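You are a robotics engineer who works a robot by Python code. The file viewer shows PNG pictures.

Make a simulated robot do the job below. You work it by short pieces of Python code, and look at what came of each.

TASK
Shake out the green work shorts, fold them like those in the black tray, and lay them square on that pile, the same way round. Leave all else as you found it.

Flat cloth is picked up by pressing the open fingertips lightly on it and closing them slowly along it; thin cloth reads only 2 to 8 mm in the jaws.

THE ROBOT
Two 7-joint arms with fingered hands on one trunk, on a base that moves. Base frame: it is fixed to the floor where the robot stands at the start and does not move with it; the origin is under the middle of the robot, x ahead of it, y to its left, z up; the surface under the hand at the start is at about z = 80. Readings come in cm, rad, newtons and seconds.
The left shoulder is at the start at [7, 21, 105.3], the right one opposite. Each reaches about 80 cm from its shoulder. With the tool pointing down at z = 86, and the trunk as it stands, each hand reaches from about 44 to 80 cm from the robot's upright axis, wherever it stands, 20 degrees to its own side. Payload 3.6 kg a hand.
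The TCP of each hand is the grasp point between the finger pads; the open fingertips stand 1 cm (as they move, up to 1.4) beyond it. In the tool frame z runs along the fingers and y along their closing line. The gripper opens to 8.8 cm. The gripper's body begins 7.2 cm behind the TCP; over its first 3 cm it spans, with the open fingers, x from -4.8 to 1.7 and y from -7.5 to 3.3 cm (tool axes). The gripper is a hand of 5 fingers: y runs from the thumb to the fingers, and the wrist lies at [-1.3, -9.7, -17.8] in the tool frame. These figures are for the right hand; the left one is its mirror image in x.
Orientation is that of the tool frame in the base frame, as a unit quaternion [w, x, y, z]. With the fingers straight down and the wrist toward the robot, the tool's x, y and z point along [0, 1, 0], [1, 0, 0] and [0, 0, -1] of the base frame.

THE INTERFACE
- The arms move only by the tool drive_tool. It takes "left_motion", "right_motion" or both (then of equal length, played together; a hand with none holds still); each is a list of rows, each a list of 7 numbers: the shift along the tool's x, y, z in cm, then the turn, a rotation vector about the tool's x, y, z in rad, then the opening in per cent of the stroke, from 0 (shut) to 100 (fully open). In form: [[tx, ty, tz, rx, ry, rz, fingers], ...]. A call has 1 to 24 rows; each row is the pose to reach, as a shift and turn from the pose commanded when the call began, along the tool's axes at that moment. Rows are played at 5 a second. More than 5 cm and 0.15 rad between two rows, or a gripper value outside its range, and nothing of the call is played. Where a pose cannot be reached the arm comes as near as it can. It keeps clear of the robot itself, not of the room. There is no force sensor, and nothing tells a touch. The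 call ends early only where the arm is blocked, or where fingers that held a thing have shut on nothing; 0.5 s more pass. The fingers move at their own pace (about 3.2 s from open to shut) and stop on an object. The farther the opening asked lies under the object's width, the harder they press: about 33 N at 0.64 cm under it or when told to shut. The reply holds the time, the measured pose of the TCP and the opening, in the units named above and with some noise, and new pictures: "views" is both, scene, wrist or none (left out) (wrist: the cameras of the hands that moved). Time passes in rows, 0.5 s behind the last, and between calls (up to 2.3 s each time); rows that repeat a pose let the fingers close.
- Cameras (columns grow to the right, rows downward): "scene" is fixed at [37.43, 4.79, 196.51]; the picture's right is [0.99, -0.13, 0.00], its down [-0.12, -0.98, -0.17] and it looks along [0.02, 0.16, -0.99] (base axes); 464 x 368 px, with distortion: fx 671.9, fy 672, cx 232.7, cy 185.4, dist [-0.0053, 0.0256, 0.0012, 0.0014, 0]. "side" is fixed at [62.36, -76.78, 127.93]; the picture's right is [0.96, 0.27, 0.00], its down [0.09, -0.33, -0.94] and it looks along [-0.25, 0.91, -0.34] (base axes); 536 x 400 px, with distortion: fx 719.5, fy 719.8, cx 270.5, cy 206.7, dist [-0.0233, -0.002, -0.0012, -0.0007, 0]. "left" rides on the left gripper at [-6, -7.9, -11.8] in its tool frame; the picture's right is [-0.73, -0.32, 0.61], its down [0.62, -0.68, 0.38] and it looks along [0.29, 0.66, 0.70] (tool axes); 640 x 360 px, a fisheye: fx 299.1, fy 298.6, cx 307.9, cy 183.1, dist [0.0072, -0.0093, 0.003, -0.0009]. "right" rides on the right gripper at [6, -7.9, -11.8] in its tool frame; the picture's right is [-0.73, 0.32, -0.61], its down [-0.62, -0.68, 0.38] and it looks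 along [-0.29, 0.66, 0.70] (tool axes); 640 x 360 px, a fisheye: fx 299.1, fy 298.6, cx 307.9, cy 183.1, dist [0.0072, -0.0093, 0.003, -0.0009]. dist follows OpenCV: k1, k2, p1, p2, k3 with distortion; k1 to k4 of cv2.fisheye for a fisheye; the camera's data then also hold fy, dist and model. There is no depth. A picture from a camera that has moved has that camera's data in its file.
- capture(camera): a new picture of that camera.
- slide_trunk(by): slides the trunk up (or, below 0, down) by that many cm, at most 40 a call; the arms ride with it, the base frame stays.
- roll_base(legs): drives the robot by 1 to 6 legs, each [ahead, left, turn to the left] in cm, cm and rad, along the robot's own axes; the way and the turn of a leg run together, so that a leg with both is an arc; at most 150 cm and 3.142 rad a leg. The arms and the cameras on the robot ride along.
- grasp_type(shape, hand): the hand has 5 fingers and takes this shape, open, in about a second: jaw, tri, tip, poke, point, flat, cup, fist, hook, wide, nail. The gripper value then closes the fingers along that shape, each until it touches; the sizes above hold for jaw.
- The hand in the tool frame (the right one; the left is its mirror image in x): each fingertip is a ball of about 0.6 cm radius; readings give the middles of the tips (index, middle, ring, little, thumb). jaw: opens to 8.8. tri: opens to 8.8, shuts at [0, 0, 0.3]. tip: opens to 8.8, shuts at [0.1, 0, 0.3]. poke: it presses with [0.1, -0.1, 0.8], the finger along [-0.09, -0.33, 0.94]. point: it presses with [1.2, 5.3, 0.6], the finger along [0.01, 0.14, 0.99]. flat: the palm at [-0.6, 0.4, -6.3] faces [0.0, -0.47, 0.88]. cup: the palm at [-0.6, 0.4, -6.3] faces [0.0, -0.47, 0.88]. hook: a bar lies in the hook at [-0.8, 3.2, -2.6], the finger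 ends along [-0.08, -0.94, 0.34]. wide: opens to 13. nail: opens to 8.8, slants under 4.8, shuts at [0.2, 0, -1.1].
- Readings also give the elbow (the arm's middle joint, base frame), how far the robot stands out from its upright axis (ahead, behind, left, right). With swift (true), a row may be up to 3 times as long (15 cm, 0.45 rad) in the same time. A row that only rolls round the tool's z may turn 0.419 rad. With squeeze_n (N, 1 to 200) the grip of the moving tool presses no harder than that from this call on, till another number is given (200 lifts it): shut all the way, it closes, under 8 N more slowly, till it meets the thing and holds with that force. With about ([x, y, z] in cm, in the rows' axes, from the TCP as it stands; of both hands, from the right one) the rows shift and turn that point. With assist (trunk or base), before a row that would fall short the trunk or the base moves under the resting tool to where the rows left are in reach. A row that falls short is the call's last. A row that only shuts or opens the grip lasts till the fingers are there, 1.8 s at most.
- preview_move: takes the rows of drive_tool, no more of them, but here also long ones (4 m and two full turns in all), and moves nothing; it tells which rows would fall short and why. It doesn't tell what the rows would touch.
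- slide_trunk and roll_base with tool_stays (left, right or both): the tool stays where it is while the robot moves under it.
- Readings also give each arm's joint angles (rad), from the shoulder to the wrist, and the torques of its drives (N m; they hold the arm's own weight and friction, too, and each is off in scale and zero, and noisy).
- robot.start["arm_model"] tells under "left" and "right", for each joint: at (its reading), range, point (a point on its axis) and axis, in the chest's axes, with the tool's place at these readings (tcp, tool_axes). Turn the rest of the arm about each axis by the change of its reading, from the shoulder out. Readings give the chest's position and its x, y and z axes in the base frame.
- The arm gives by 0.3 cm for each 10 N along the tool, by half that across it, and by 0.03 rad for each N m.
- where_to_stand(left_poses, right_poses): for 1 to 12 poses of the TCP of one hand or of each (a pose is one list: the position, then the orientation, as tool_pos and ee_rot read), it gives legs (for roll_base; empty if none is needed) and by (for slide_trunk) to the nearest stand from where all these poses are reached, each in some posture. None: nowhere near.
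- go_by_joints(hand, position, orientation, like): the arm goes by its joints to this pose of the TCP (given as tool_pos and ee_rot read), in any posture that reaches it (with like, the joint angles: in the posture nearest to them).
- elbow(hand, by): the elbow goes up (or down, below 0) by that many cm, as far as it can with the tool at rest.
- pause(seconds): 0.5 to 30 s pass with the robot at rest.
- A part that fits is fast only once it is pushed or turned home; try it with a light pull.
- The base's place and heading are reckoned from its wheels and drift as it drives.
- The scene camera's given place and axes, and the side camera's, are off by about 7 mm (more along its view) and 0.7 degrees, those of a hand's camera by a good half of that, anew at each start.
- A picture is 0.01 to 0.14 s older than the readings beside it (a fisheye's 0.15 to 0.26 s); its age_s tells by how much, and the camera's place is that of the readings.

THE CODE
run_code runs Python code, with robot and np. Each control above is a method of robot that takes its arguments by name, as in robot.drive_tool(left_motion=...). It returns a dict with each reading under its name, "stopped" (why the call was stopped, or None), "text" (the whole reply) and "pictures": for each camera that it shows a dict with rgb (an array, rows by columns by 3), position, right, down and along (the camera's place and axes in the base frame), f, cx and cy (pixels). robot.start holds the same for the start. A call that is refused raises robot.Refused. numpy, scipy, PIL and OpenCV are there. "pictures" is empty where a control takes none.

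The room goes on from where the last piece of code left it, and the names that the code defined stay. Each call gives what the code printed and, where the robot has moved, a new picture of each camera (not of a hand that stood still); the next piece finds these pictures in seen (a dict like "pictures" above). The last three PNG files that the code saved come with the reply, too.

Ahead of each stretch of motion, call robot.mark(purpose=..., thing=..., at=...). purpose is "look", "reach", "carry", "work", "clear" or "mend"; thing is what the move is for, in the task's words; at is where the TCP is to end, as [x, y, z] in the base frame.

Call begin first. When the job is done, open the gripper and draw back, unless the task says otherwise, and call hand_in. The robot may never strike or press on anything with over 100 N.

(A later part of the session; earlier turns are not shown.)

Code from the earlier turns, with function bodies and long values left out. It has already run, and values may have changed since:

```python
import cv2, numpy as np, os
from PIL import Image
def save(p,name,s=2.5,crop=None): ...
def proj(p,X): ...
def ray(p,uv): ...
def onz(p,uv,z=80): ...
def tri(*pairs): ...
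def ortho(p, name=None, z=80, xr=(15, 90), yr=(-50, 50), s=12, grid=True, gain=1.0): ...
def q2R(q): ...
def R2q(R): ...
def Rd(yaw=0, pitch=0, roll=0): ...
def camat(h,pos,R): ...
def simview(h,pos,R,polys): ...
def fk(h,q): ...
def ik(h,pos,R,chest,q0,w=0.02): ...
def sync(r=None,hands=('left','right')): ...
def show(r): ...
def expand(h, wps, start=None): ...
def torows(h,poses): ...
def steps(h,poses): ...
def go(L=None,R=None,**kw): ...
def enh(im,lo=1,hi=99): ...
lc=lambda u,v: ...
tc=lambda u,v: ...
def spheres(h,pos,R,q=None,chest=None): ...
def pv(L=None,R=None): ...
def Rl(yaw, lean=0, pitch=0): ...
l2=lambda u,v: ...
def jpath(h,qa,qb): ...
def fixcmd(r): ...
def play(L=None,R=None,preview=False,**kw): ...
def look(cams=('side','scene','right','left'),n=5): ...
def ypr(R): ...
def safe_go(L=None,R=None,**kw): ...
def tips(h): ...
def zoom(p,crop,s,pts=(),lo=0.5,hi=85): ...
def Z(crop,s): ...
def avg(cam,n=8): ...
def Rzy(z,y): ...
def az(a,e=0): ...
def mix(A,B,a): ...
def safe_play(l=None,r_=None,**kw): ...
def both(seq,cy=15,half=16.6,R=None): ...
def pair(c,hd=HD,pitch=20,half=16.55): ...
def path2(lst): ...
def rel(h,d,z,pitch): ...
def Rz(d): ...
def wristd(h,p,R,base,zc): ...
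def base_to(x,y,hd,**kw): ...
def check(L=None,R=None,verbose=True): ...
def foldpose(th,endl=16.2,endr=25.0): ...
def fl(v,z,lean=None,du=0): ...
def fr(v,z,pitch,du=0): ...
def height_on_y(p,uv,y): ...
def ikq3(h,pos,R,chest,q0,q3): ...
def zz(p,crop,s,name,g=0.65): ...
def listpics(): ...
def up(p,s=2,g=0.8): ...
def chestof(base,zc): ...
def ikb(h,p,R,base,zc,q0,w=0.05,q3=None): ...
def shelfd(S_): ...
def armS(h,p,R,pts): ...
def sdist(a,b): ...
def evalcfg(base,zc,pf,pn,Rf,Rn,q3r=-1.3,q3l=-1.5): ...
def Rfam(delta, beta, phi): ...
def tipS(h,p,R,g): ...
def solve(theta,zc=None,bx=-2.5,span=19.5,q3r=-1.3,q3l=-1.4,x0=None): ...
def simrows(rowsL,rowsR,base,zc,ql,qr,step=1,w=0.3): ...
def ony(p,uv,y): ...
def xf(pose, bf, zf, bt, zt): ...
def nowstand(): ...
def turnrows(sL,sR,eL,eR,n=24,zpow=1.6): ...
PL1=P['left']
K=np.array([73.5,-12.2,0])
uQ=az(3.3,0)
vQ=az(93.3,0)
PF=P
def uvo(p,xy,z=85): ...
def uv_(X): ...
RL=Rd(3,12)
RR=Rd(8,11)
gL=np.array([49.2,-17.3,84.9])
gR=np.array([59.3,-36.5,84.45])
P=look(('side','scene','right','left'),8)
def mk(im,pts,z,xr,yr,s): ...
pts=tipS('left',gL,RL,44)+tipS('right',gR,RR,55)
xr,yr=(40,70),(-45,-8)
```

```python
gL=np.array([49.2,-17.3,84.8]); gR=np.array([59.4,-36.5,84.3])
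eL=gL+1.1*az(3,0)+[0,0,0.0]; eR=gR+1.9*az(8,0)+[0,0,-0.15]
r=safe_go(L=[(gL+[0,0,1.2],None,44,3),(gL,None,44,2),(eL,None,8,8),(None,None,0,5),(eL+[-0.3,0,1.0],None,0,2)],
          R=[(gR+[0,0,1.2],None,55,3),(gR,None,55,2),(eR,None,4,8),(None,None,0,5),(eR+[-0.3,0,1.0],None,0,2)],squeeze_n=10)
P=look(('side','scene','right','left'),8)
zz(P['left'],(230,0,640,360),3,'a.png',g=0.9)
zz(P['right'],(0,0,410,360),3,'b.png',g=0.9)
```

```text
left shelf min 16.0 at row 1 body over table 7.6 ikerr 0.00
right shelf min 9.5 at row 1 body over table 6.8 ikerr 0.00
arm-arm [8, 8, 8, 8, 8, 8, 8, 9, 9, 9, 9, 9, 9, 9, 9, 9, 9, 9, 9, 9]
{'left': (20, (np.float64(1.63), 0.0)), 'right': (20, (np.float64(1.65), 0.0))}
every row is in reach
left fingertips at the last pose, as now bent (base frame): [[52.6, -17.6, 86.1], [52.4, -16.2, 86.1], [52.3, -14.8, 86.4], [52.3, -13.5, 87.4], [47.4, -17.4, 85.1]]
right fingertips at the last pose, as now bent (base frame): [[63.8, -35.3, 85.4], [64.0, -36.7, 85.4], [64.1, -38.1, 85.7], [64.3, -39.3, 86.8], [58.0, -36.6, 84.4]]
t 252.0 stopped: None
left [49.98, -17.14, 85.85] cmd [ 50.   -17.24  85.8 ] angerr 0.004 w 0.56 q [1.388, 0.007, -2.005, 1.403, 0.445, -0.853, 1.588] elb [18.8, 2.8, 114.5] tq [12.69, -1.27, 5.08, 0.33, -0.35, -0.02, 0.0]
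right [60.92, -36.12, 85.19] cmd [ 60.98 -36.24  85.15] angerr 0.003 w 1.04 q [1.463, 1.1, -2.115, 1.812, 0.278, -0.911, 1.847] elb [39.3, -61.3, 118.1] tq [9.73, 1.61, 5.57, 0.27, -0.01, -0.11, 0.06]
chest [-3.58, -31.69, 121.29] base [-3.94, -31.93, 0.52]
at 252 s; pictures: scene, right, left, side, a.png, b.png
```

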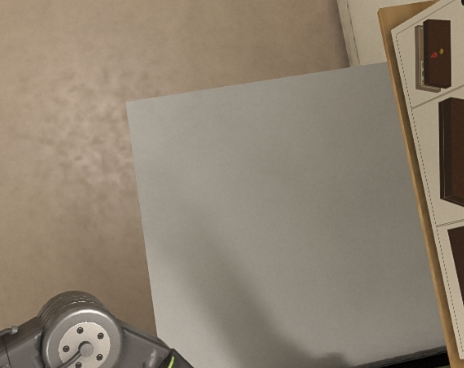

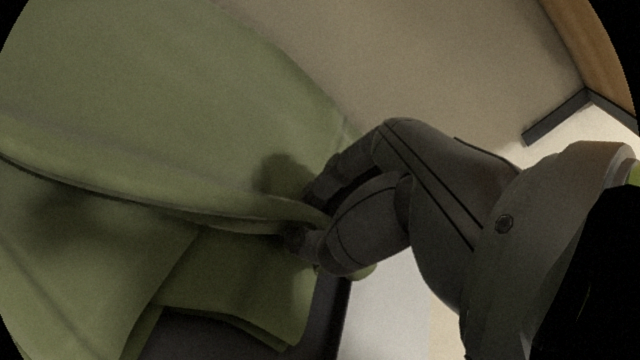

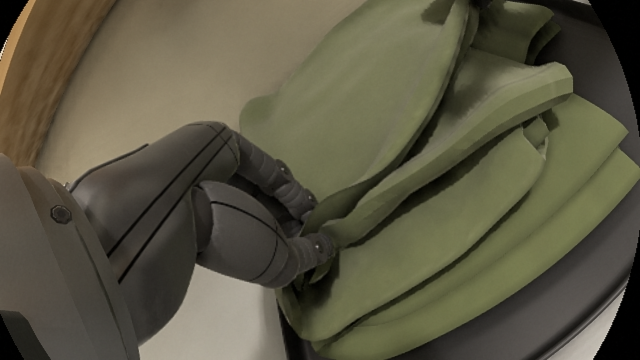

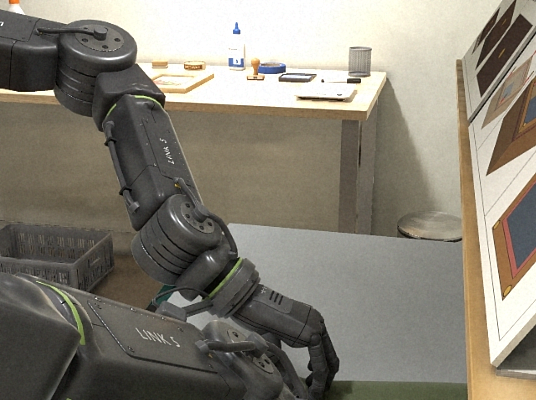

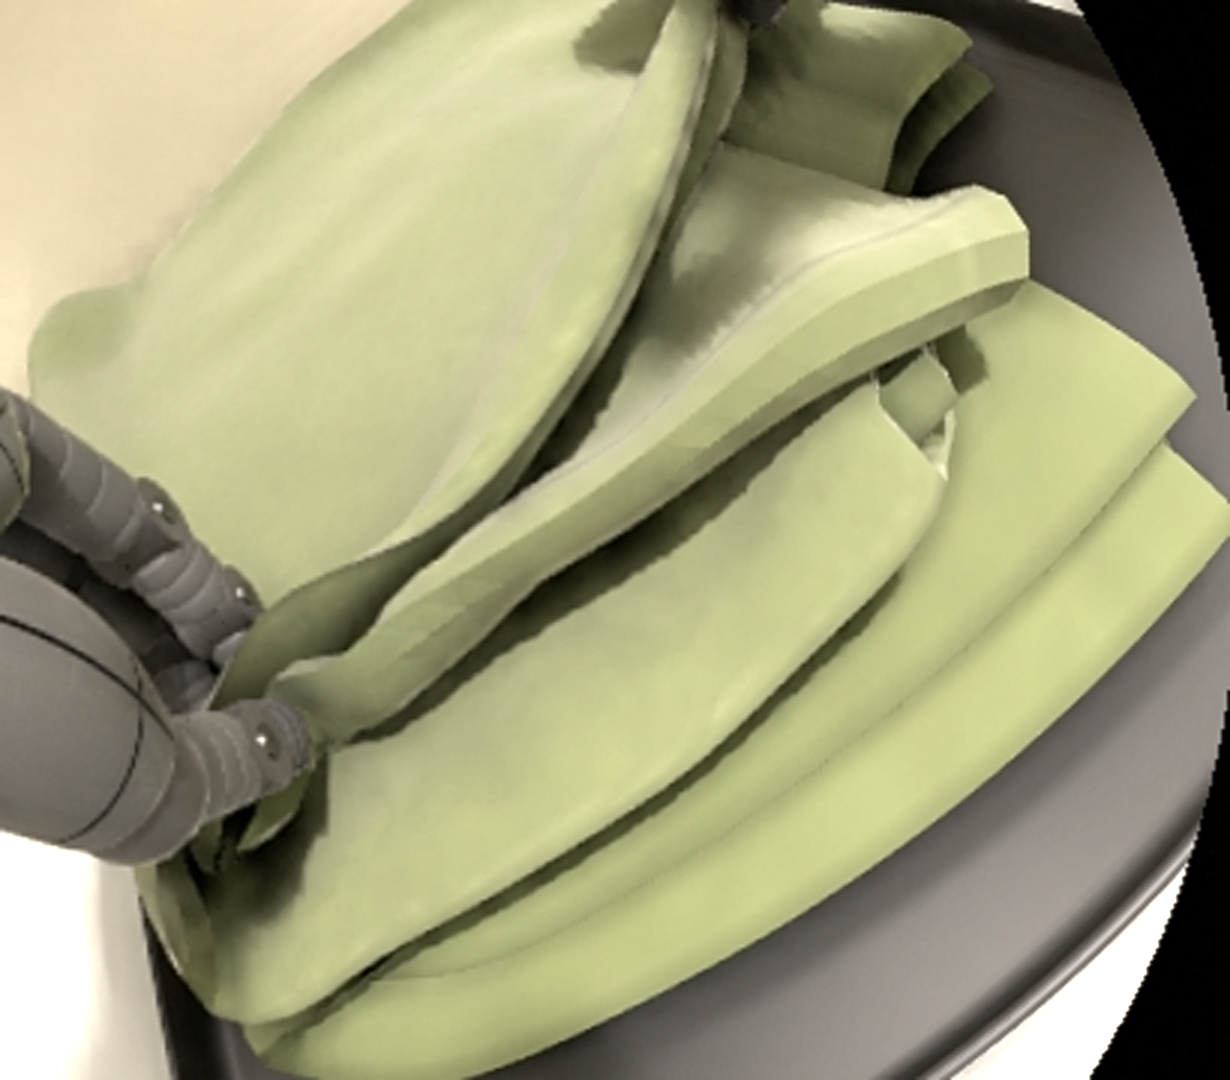

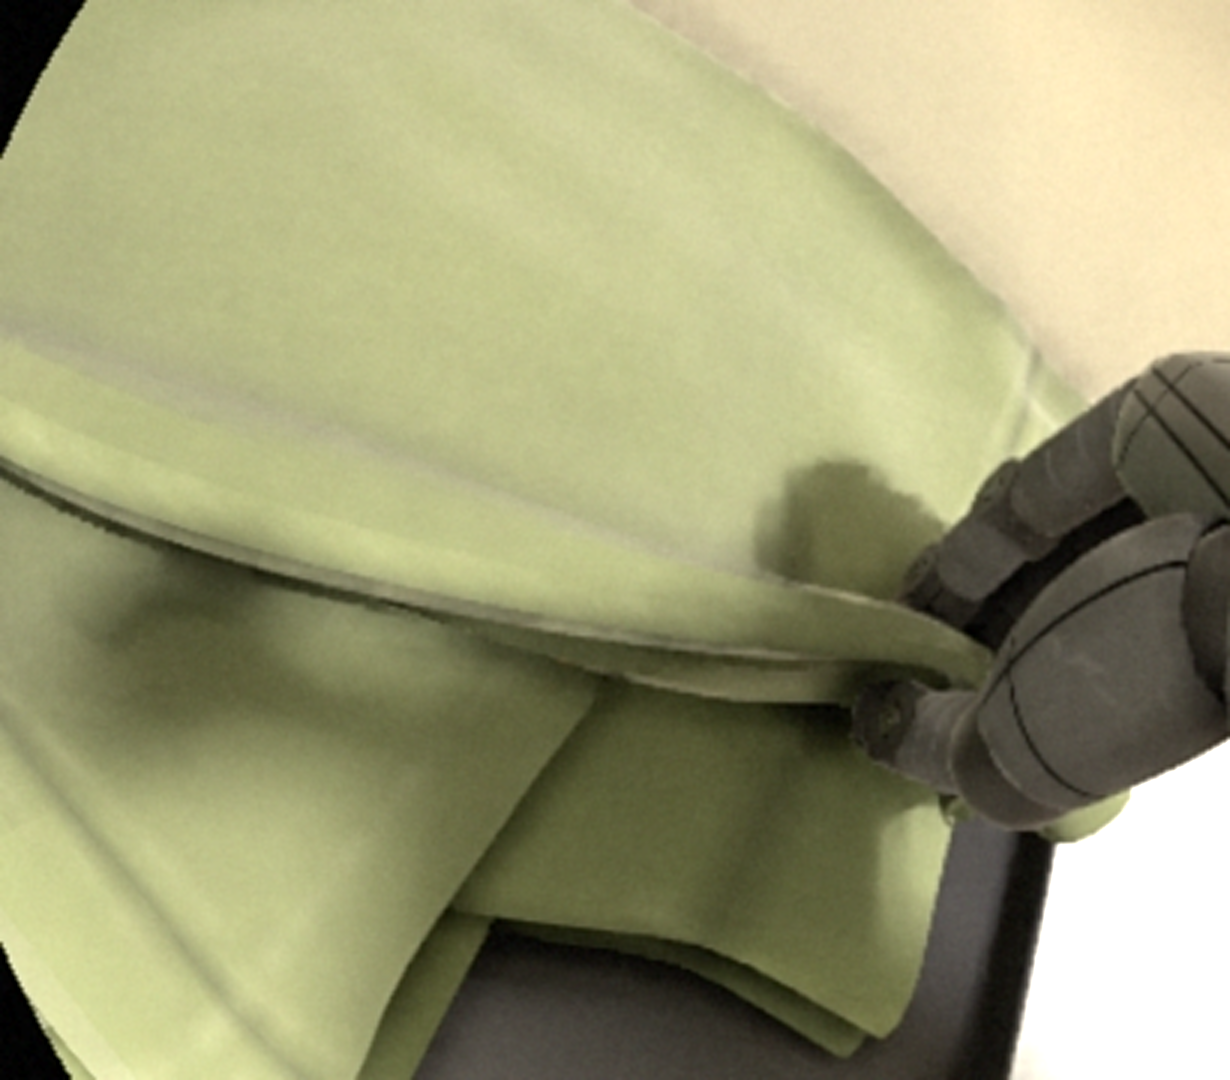

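```python
PA=P
pL=eL-2.4*uQ+[0,0,0.9]; pR=eR-3.0*uQ+[0,0.3,0.9]
robot.mark(purpose='work',thing='folded green work shorts (square them on the pile)',at=pR.round(1).tolist())
r=safe_go(L=[(pL,None,0,5)],R=[(pR,None,0,5)])
P=look(('side','scene','right','left'),8)
xr,yr=(40,82),(-44,-8)
Image.fromarray(np.hstack([ortho(PA['left'],z=85.5,xr=xr,yr=yr,s=18,gain=1.1),ortho(P['left'],z=85.5,xr=xr,yr=yr,s=18,gain=1.1)])).save('a.png')
Image.fromarray(np.hstack([ortho(PA['right'],z=85.5,xr=xr,yr=yr,s=18,gain=1.5),ortho(P['right'],z=85.5,xr=xr,yr=yr,s=18,gain=1.5)])).save('b.png')
```

```text
left shelf min 18.2 at row 1 body over table 8.5 ikerr 0.00
right shelf min 11.2 at row 1 body over table 7.7 ikerr 0.00
arm-arm [9, 9, 8, 8, 8]
{'left': (5, (np.float64(0.42), 0.0)), 'right': (5, (np.float64(0.54), 0.0))}
every row is in reach
left fingertips at the last pose, as now bent (base frame): [[48.8, -17.8, 85.6], [48.7, -16.4, 85.6], [48.0, -15.1, 85.8], [47.9, -13.8, 86.8], [47.5, -17.5, 85.6]]
right fingertips at the last pose, as now bent (base frame): [[59.1, -35.4, 84.9], [59.5, -36.8, 85.0], [59.2, -38.2, 85.2], [59.3, -39.4, 86.2], [57.6, -36.0, 84.9]]
t 253.4 stopped: None
left [47.82, -17.36, 85.74] cmd [ 47.9  -17.38  85.7 ] angerr 0.005 w 0.57 q [1.396, 0.044, -2.023, 1.51, 0.4, -0.911, 1.648] elb [18.4, 3.8, 114.7] tq [12.07, -0.62, 5.16, 0.74, -0.17, 0.01, -0.03]
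right [58.28, -36.1, 85.1] cmd [ 58.29 -36.11  85.05] angerr 0.004 w 1.04 q [1.44, 1.129, -2.108, 1.911, 0.23, -0.986, 1.881] elb [38.8, -62.1, 117.8] tq [8.27, 1.17, 5.34, 1.18, 0.1, 0.03, 0.05]
chest [-3.58, -31.71, 121.27] base [-3.94, -31.93, 0.52]
at 255 s; pictures: scene, right, left, side, a.png, b.png
```

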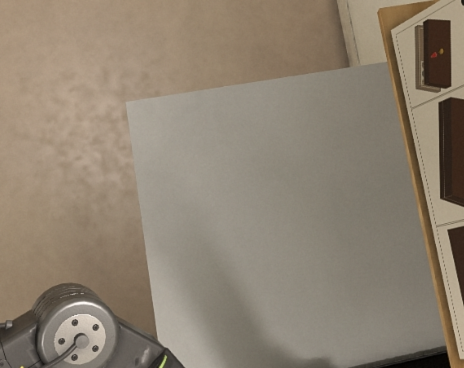

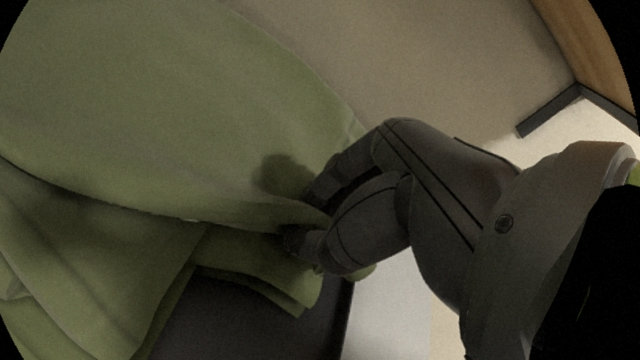

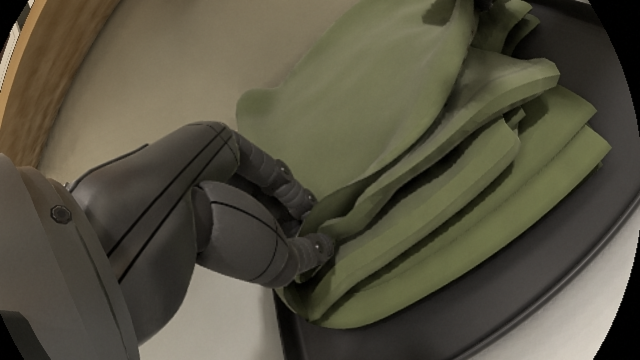

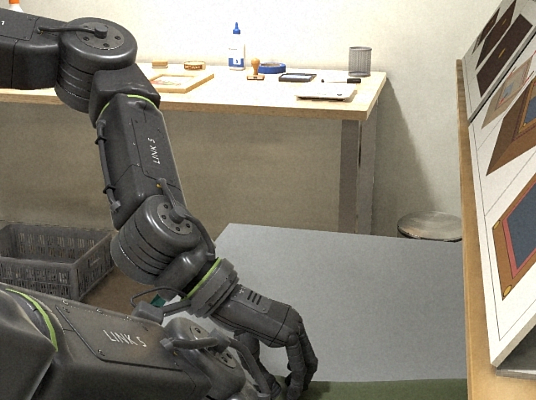

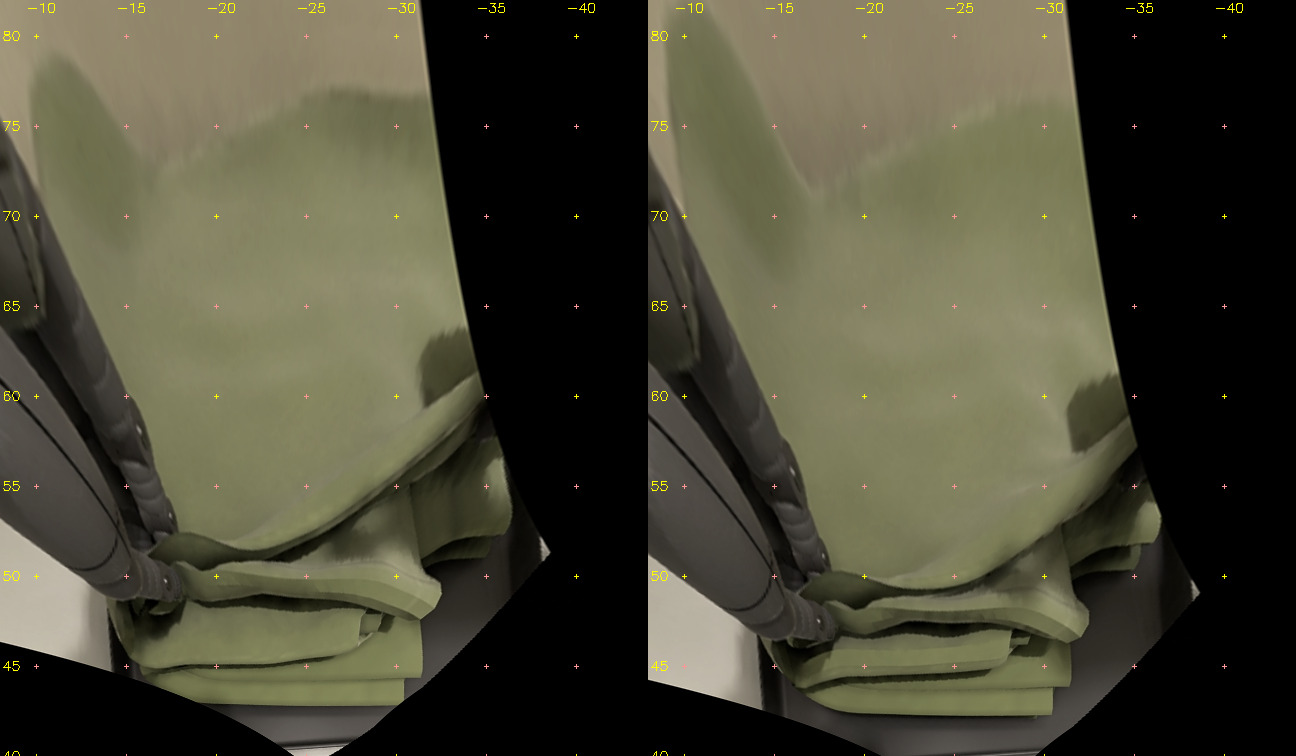

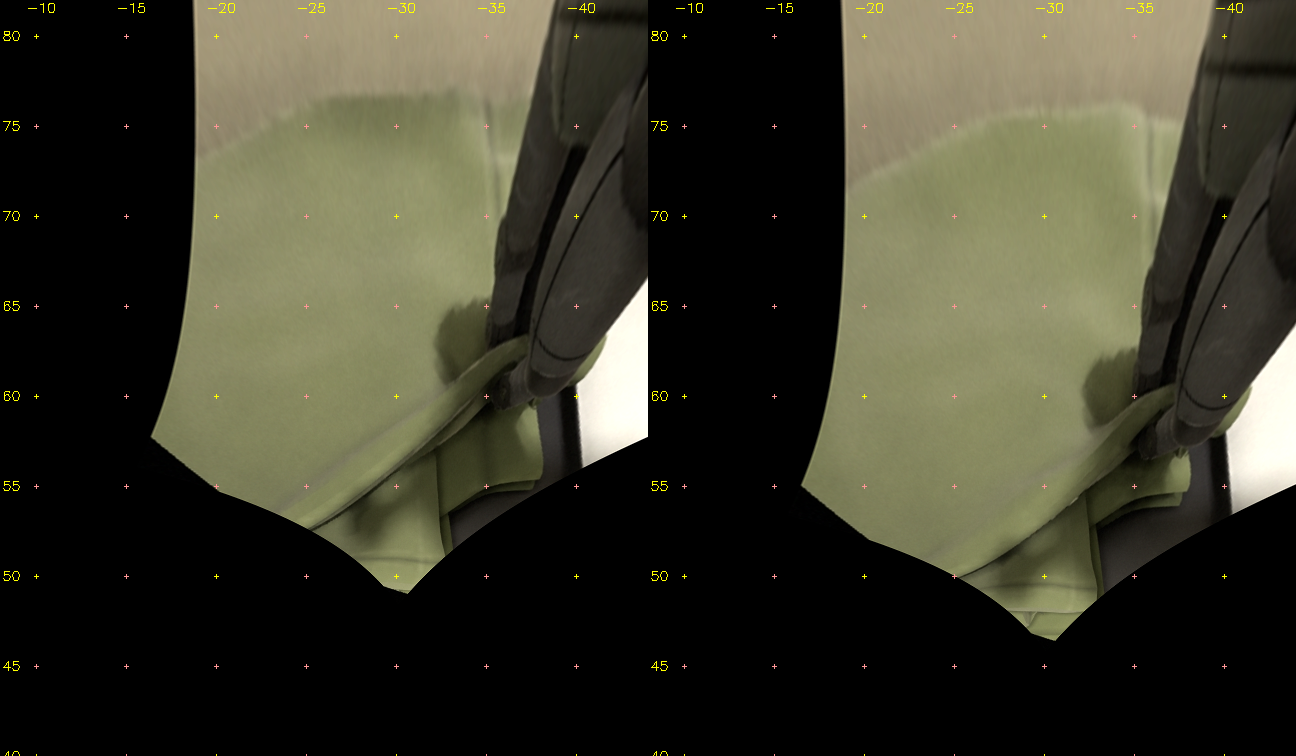

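```python
robot.mark(purpose='clear',thing='folded green work shorts',at=[45,-41,101])
r=safe_go(L=[(pL-1.5*uQ+[0,0,0.0],None,40,4),(pL-3.4*uQ+[0,0,0.5],None,45,3),(pL-4.2*uQ+[0,0,5],None,50,3),((43,-16,104),Rd(12,-5),60,7)],
          R=[(pR-1.5*uQ+[0,0,0.0],None,45,4),(pR-4.0*uQ+[0,0,0.5],None,48,3),(pR-5.0*uQ+[0,0,5],None,50,3),((47,-41,100),Rd(16,2),60,7)])
P=look(('side','scene','right','left'),8)
xr,yr=(36,82),(-47,-3)
ortho(P['left'],'a.png',z=85,xr=xr,yr=yr,s=20,gain=1.1)
ortho(P['right'],'b.png',z=85,xr=xr,yr=yr,s=20,gain=1.4)
```

```text
left shelf min 13.2 at row 17 body over table 8.5 ikerr 0.00
right shelf min 10.3 at row 16 body over table 7.7 ikerr 0.00
arm-arm [8, 8, 8, 8, 8, 8, 8, 8, 8, 8, 7, 8, 8, 8, 9, 10, 11]
{'left': (17, (np.float64(1.92), 0.048)), 'right': (17, (np.float64(1.81), 0.03))}
every row is in reach
left fingertips at the last pose, as now bent (base frame): [[43.9, -16.3, 103.7], [43.5, -14.9, 103.7], [42.7, -13.7, 104.0], [42.7, -12.3, 105.0], [42.5, -16.2, 104.0]]
right fingertips at the last pose, as now bent (base frame): [[47.7, -40.3, 99.7], [48.2, -41.5, 99.7], [48.2, -43.0, 100.0], [48.5, -44.1, 101.0], [46.3, -41.0, 99.9]]
t 259.4 stopped: None
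left [42.96, -16.0, 103.99] cmd [ 43. -16. 104.] angerr 0.001 w 5.48 q [1.81, 0.148, -1.778, 1.728, 1.218, -1.213, 1.384] elb [16.8, 6.4, 127.9] tq [12.53, 1.52, 5.96, -1.18, -0.49, 0.15, 0.02]
right [47.03, -40.93, 100.02] cmd [ 47. -41. 100.] angerr 0.005 w 5.15 q [1.792, 1.641, -1.946, 2.484, 0.796, -1.211, 1.241] elb [28.5, -72.8, 120.3] tq [3.92, -1.66, 5.71, 0.67, -0.3, 0.24, 0.14]
chest [-3.63, -31.73, 121.23] base [-3.94, -31.93, 0.52]
at 259 s; pictures: scene, right, left, side, a.png, b.png
```

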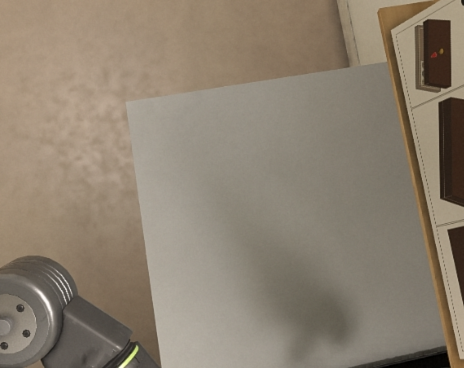

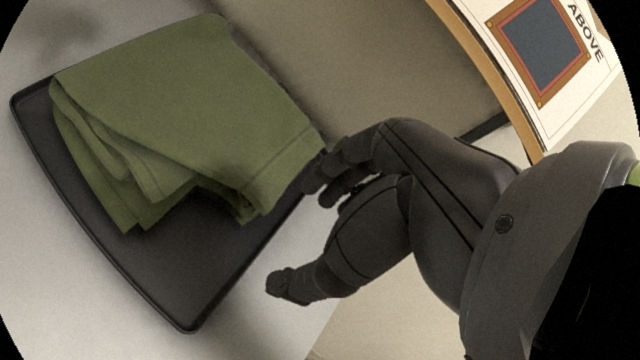

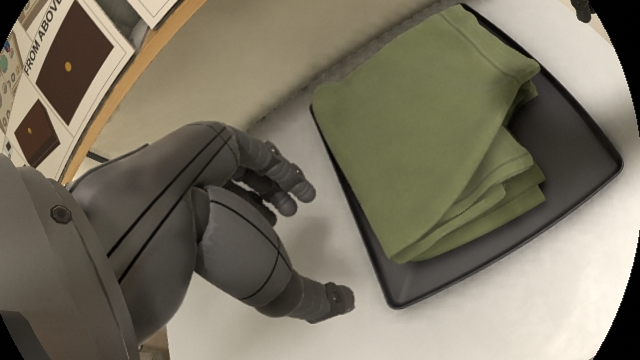

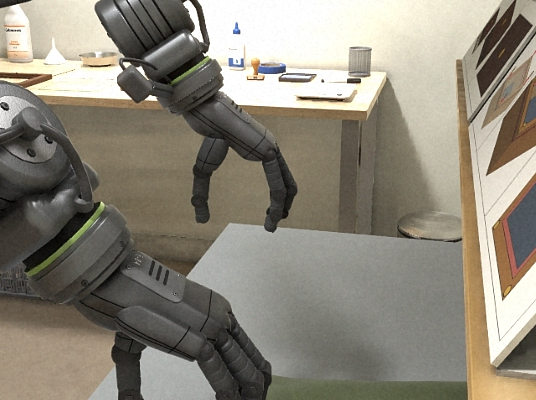

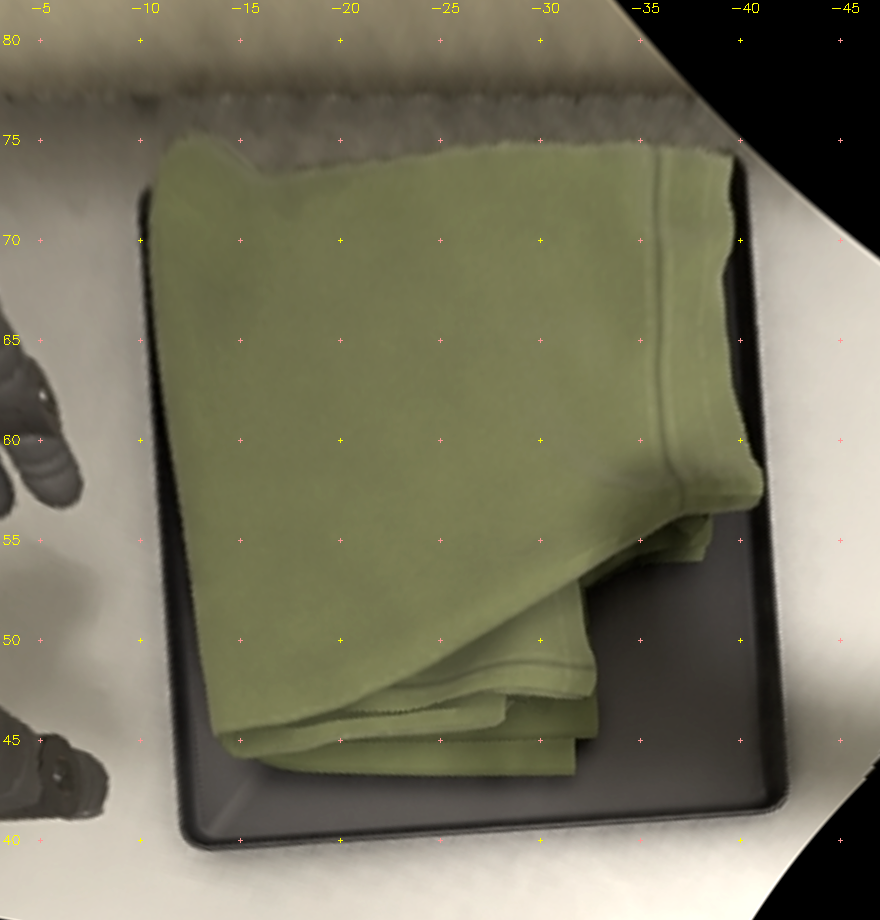

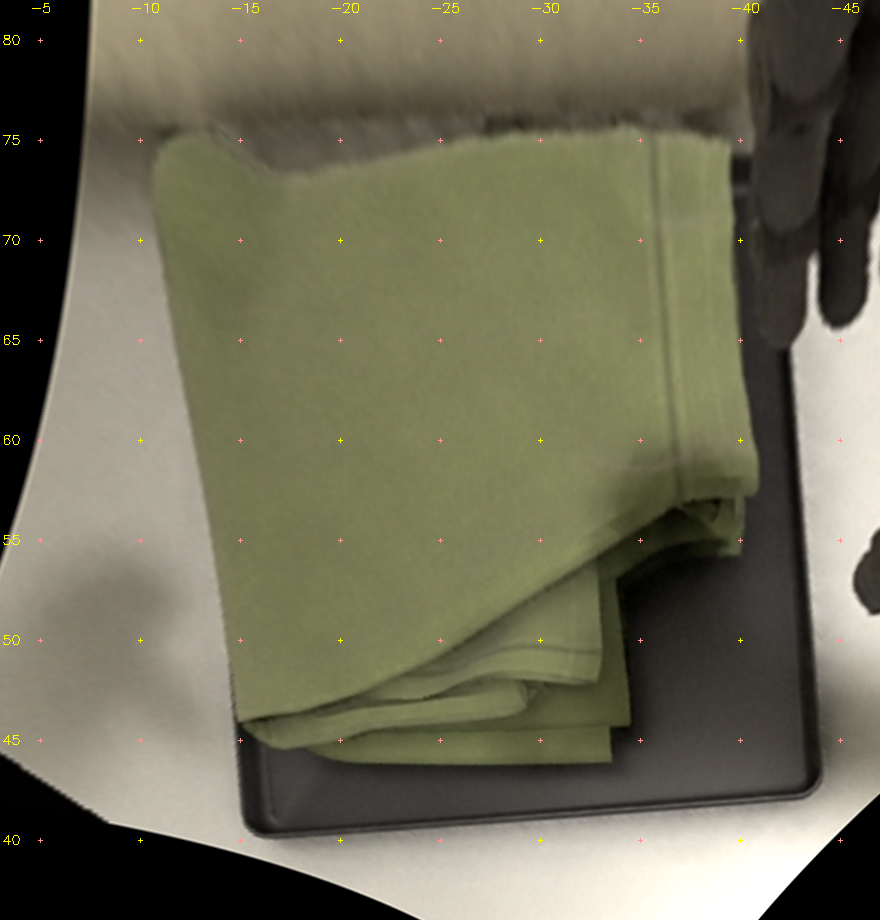

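```python
for nm,a_,b_,ref in (('waist near corner',(56.6,-40.7),(57.3,-40.7),(19.5,26.2)),('waist far corner',(74.2,-39.6),(74.8,-39.5),(0,26.3)),('fold far corner',(75.0,-11.8),(75.2,-11.7),(0,0)),('fold near corner',(45.4,-13.8),(46.0,-14.9),(27.3,0)),
                 ('upper hem corner',(47.3,-32.5),(47.9,-32.9),(28.8,19.8)),('lower hem corner',(45.8,-28.1),(46.5,-29.2),(28.8,19.8)),('pile hem corner',(45.1,-32.8),(45.7,-34.4),(28.8,19.8))):
    X,e=tri((P['left'],uvo(P['left'],a_)),(P['right'],uvo(P['right'],b_))); print('%-18s'%nm,X.round(1),'u,v',uv_(X),'pile',ref,e)
zz(P['left'],(290,0,640,320),3,'a.png',g=0.9)
zz(P['right'],(0,0,350,340),3,'b.png',g=0.9)
s0=robot.start['pictures']['side']['rgb']; s1=P['side']['rgb']
Image.fromarray(np.hstack([s0,s1]).astype(np.uint8)).save('c.png')
```

```text
waist near corner  [ 56.6 -40.5  85.6] u,v [18.5 27.3] pile (19.5, 26.2) [0.27, 0.27]
waist far corner   [ 73.7 -39.4  85.6] u,v [ 1.3 27.2] pile (0, 26.3) [0.15, 0.15]
fold far corner    [ 74.9 -11.8  85.1] u,v [-1.5 -0.3] pile (0, 0) [0.06, 0.06]
fold near corner   [ 46.3 -13.2  83. ] u,v [27.3 -0.5] pile (27.3, 0) [0.37, 0.37]
upper hem corner   [ 47.8 -32.8  84.4] u,v [26.8 19. ] pile (28.8, 19.8) [0.31, 0.31]
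lower hem corner   [ 46.8 -28.5  82.9] u,v [27.6 14.7] pile (28.8, 19.8) [0.43, 0.43]
pile hem corner    [ 46.3 -33.9  81.6] u,v [28.4 20.1] pile (28.8, 19.8) [0.42, 0.42]
at 259 s; pictures: a.png, b.png, c.png
```

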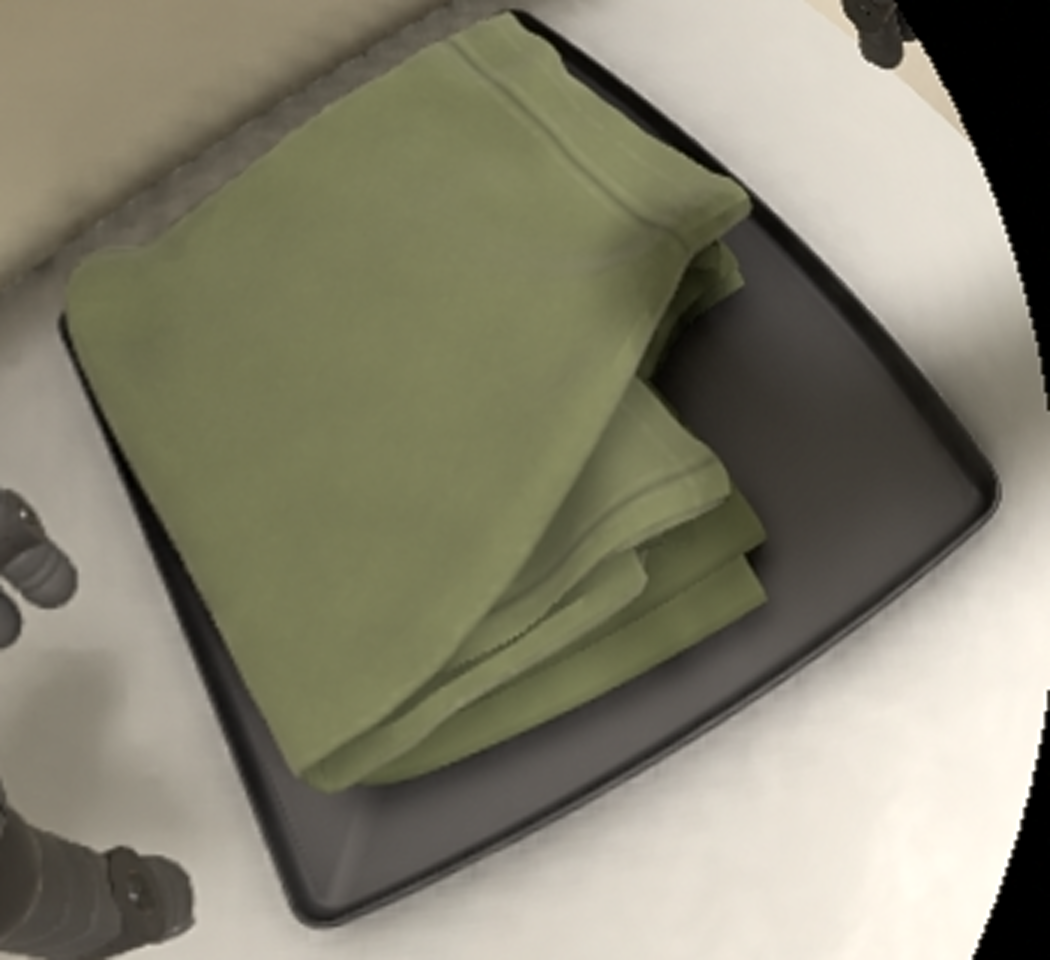

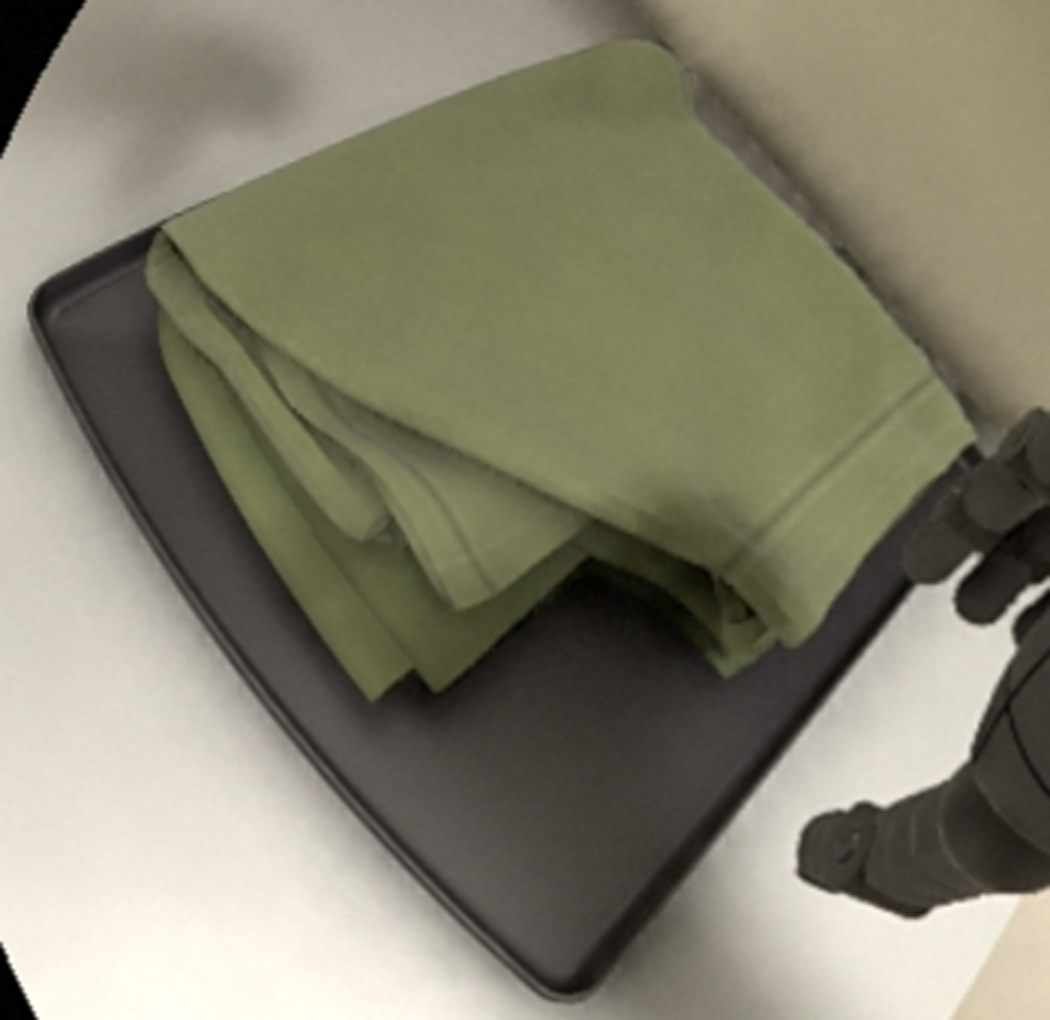

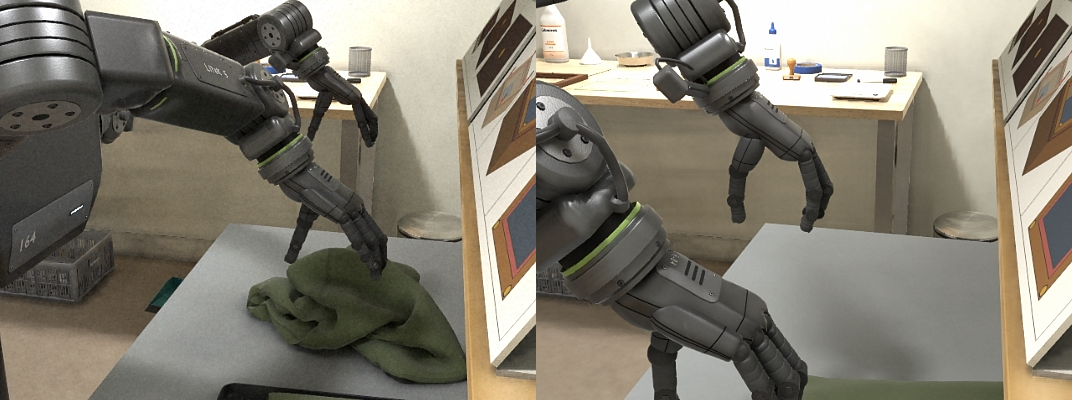

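Request:
hand_in()

```text
Handed in.
```

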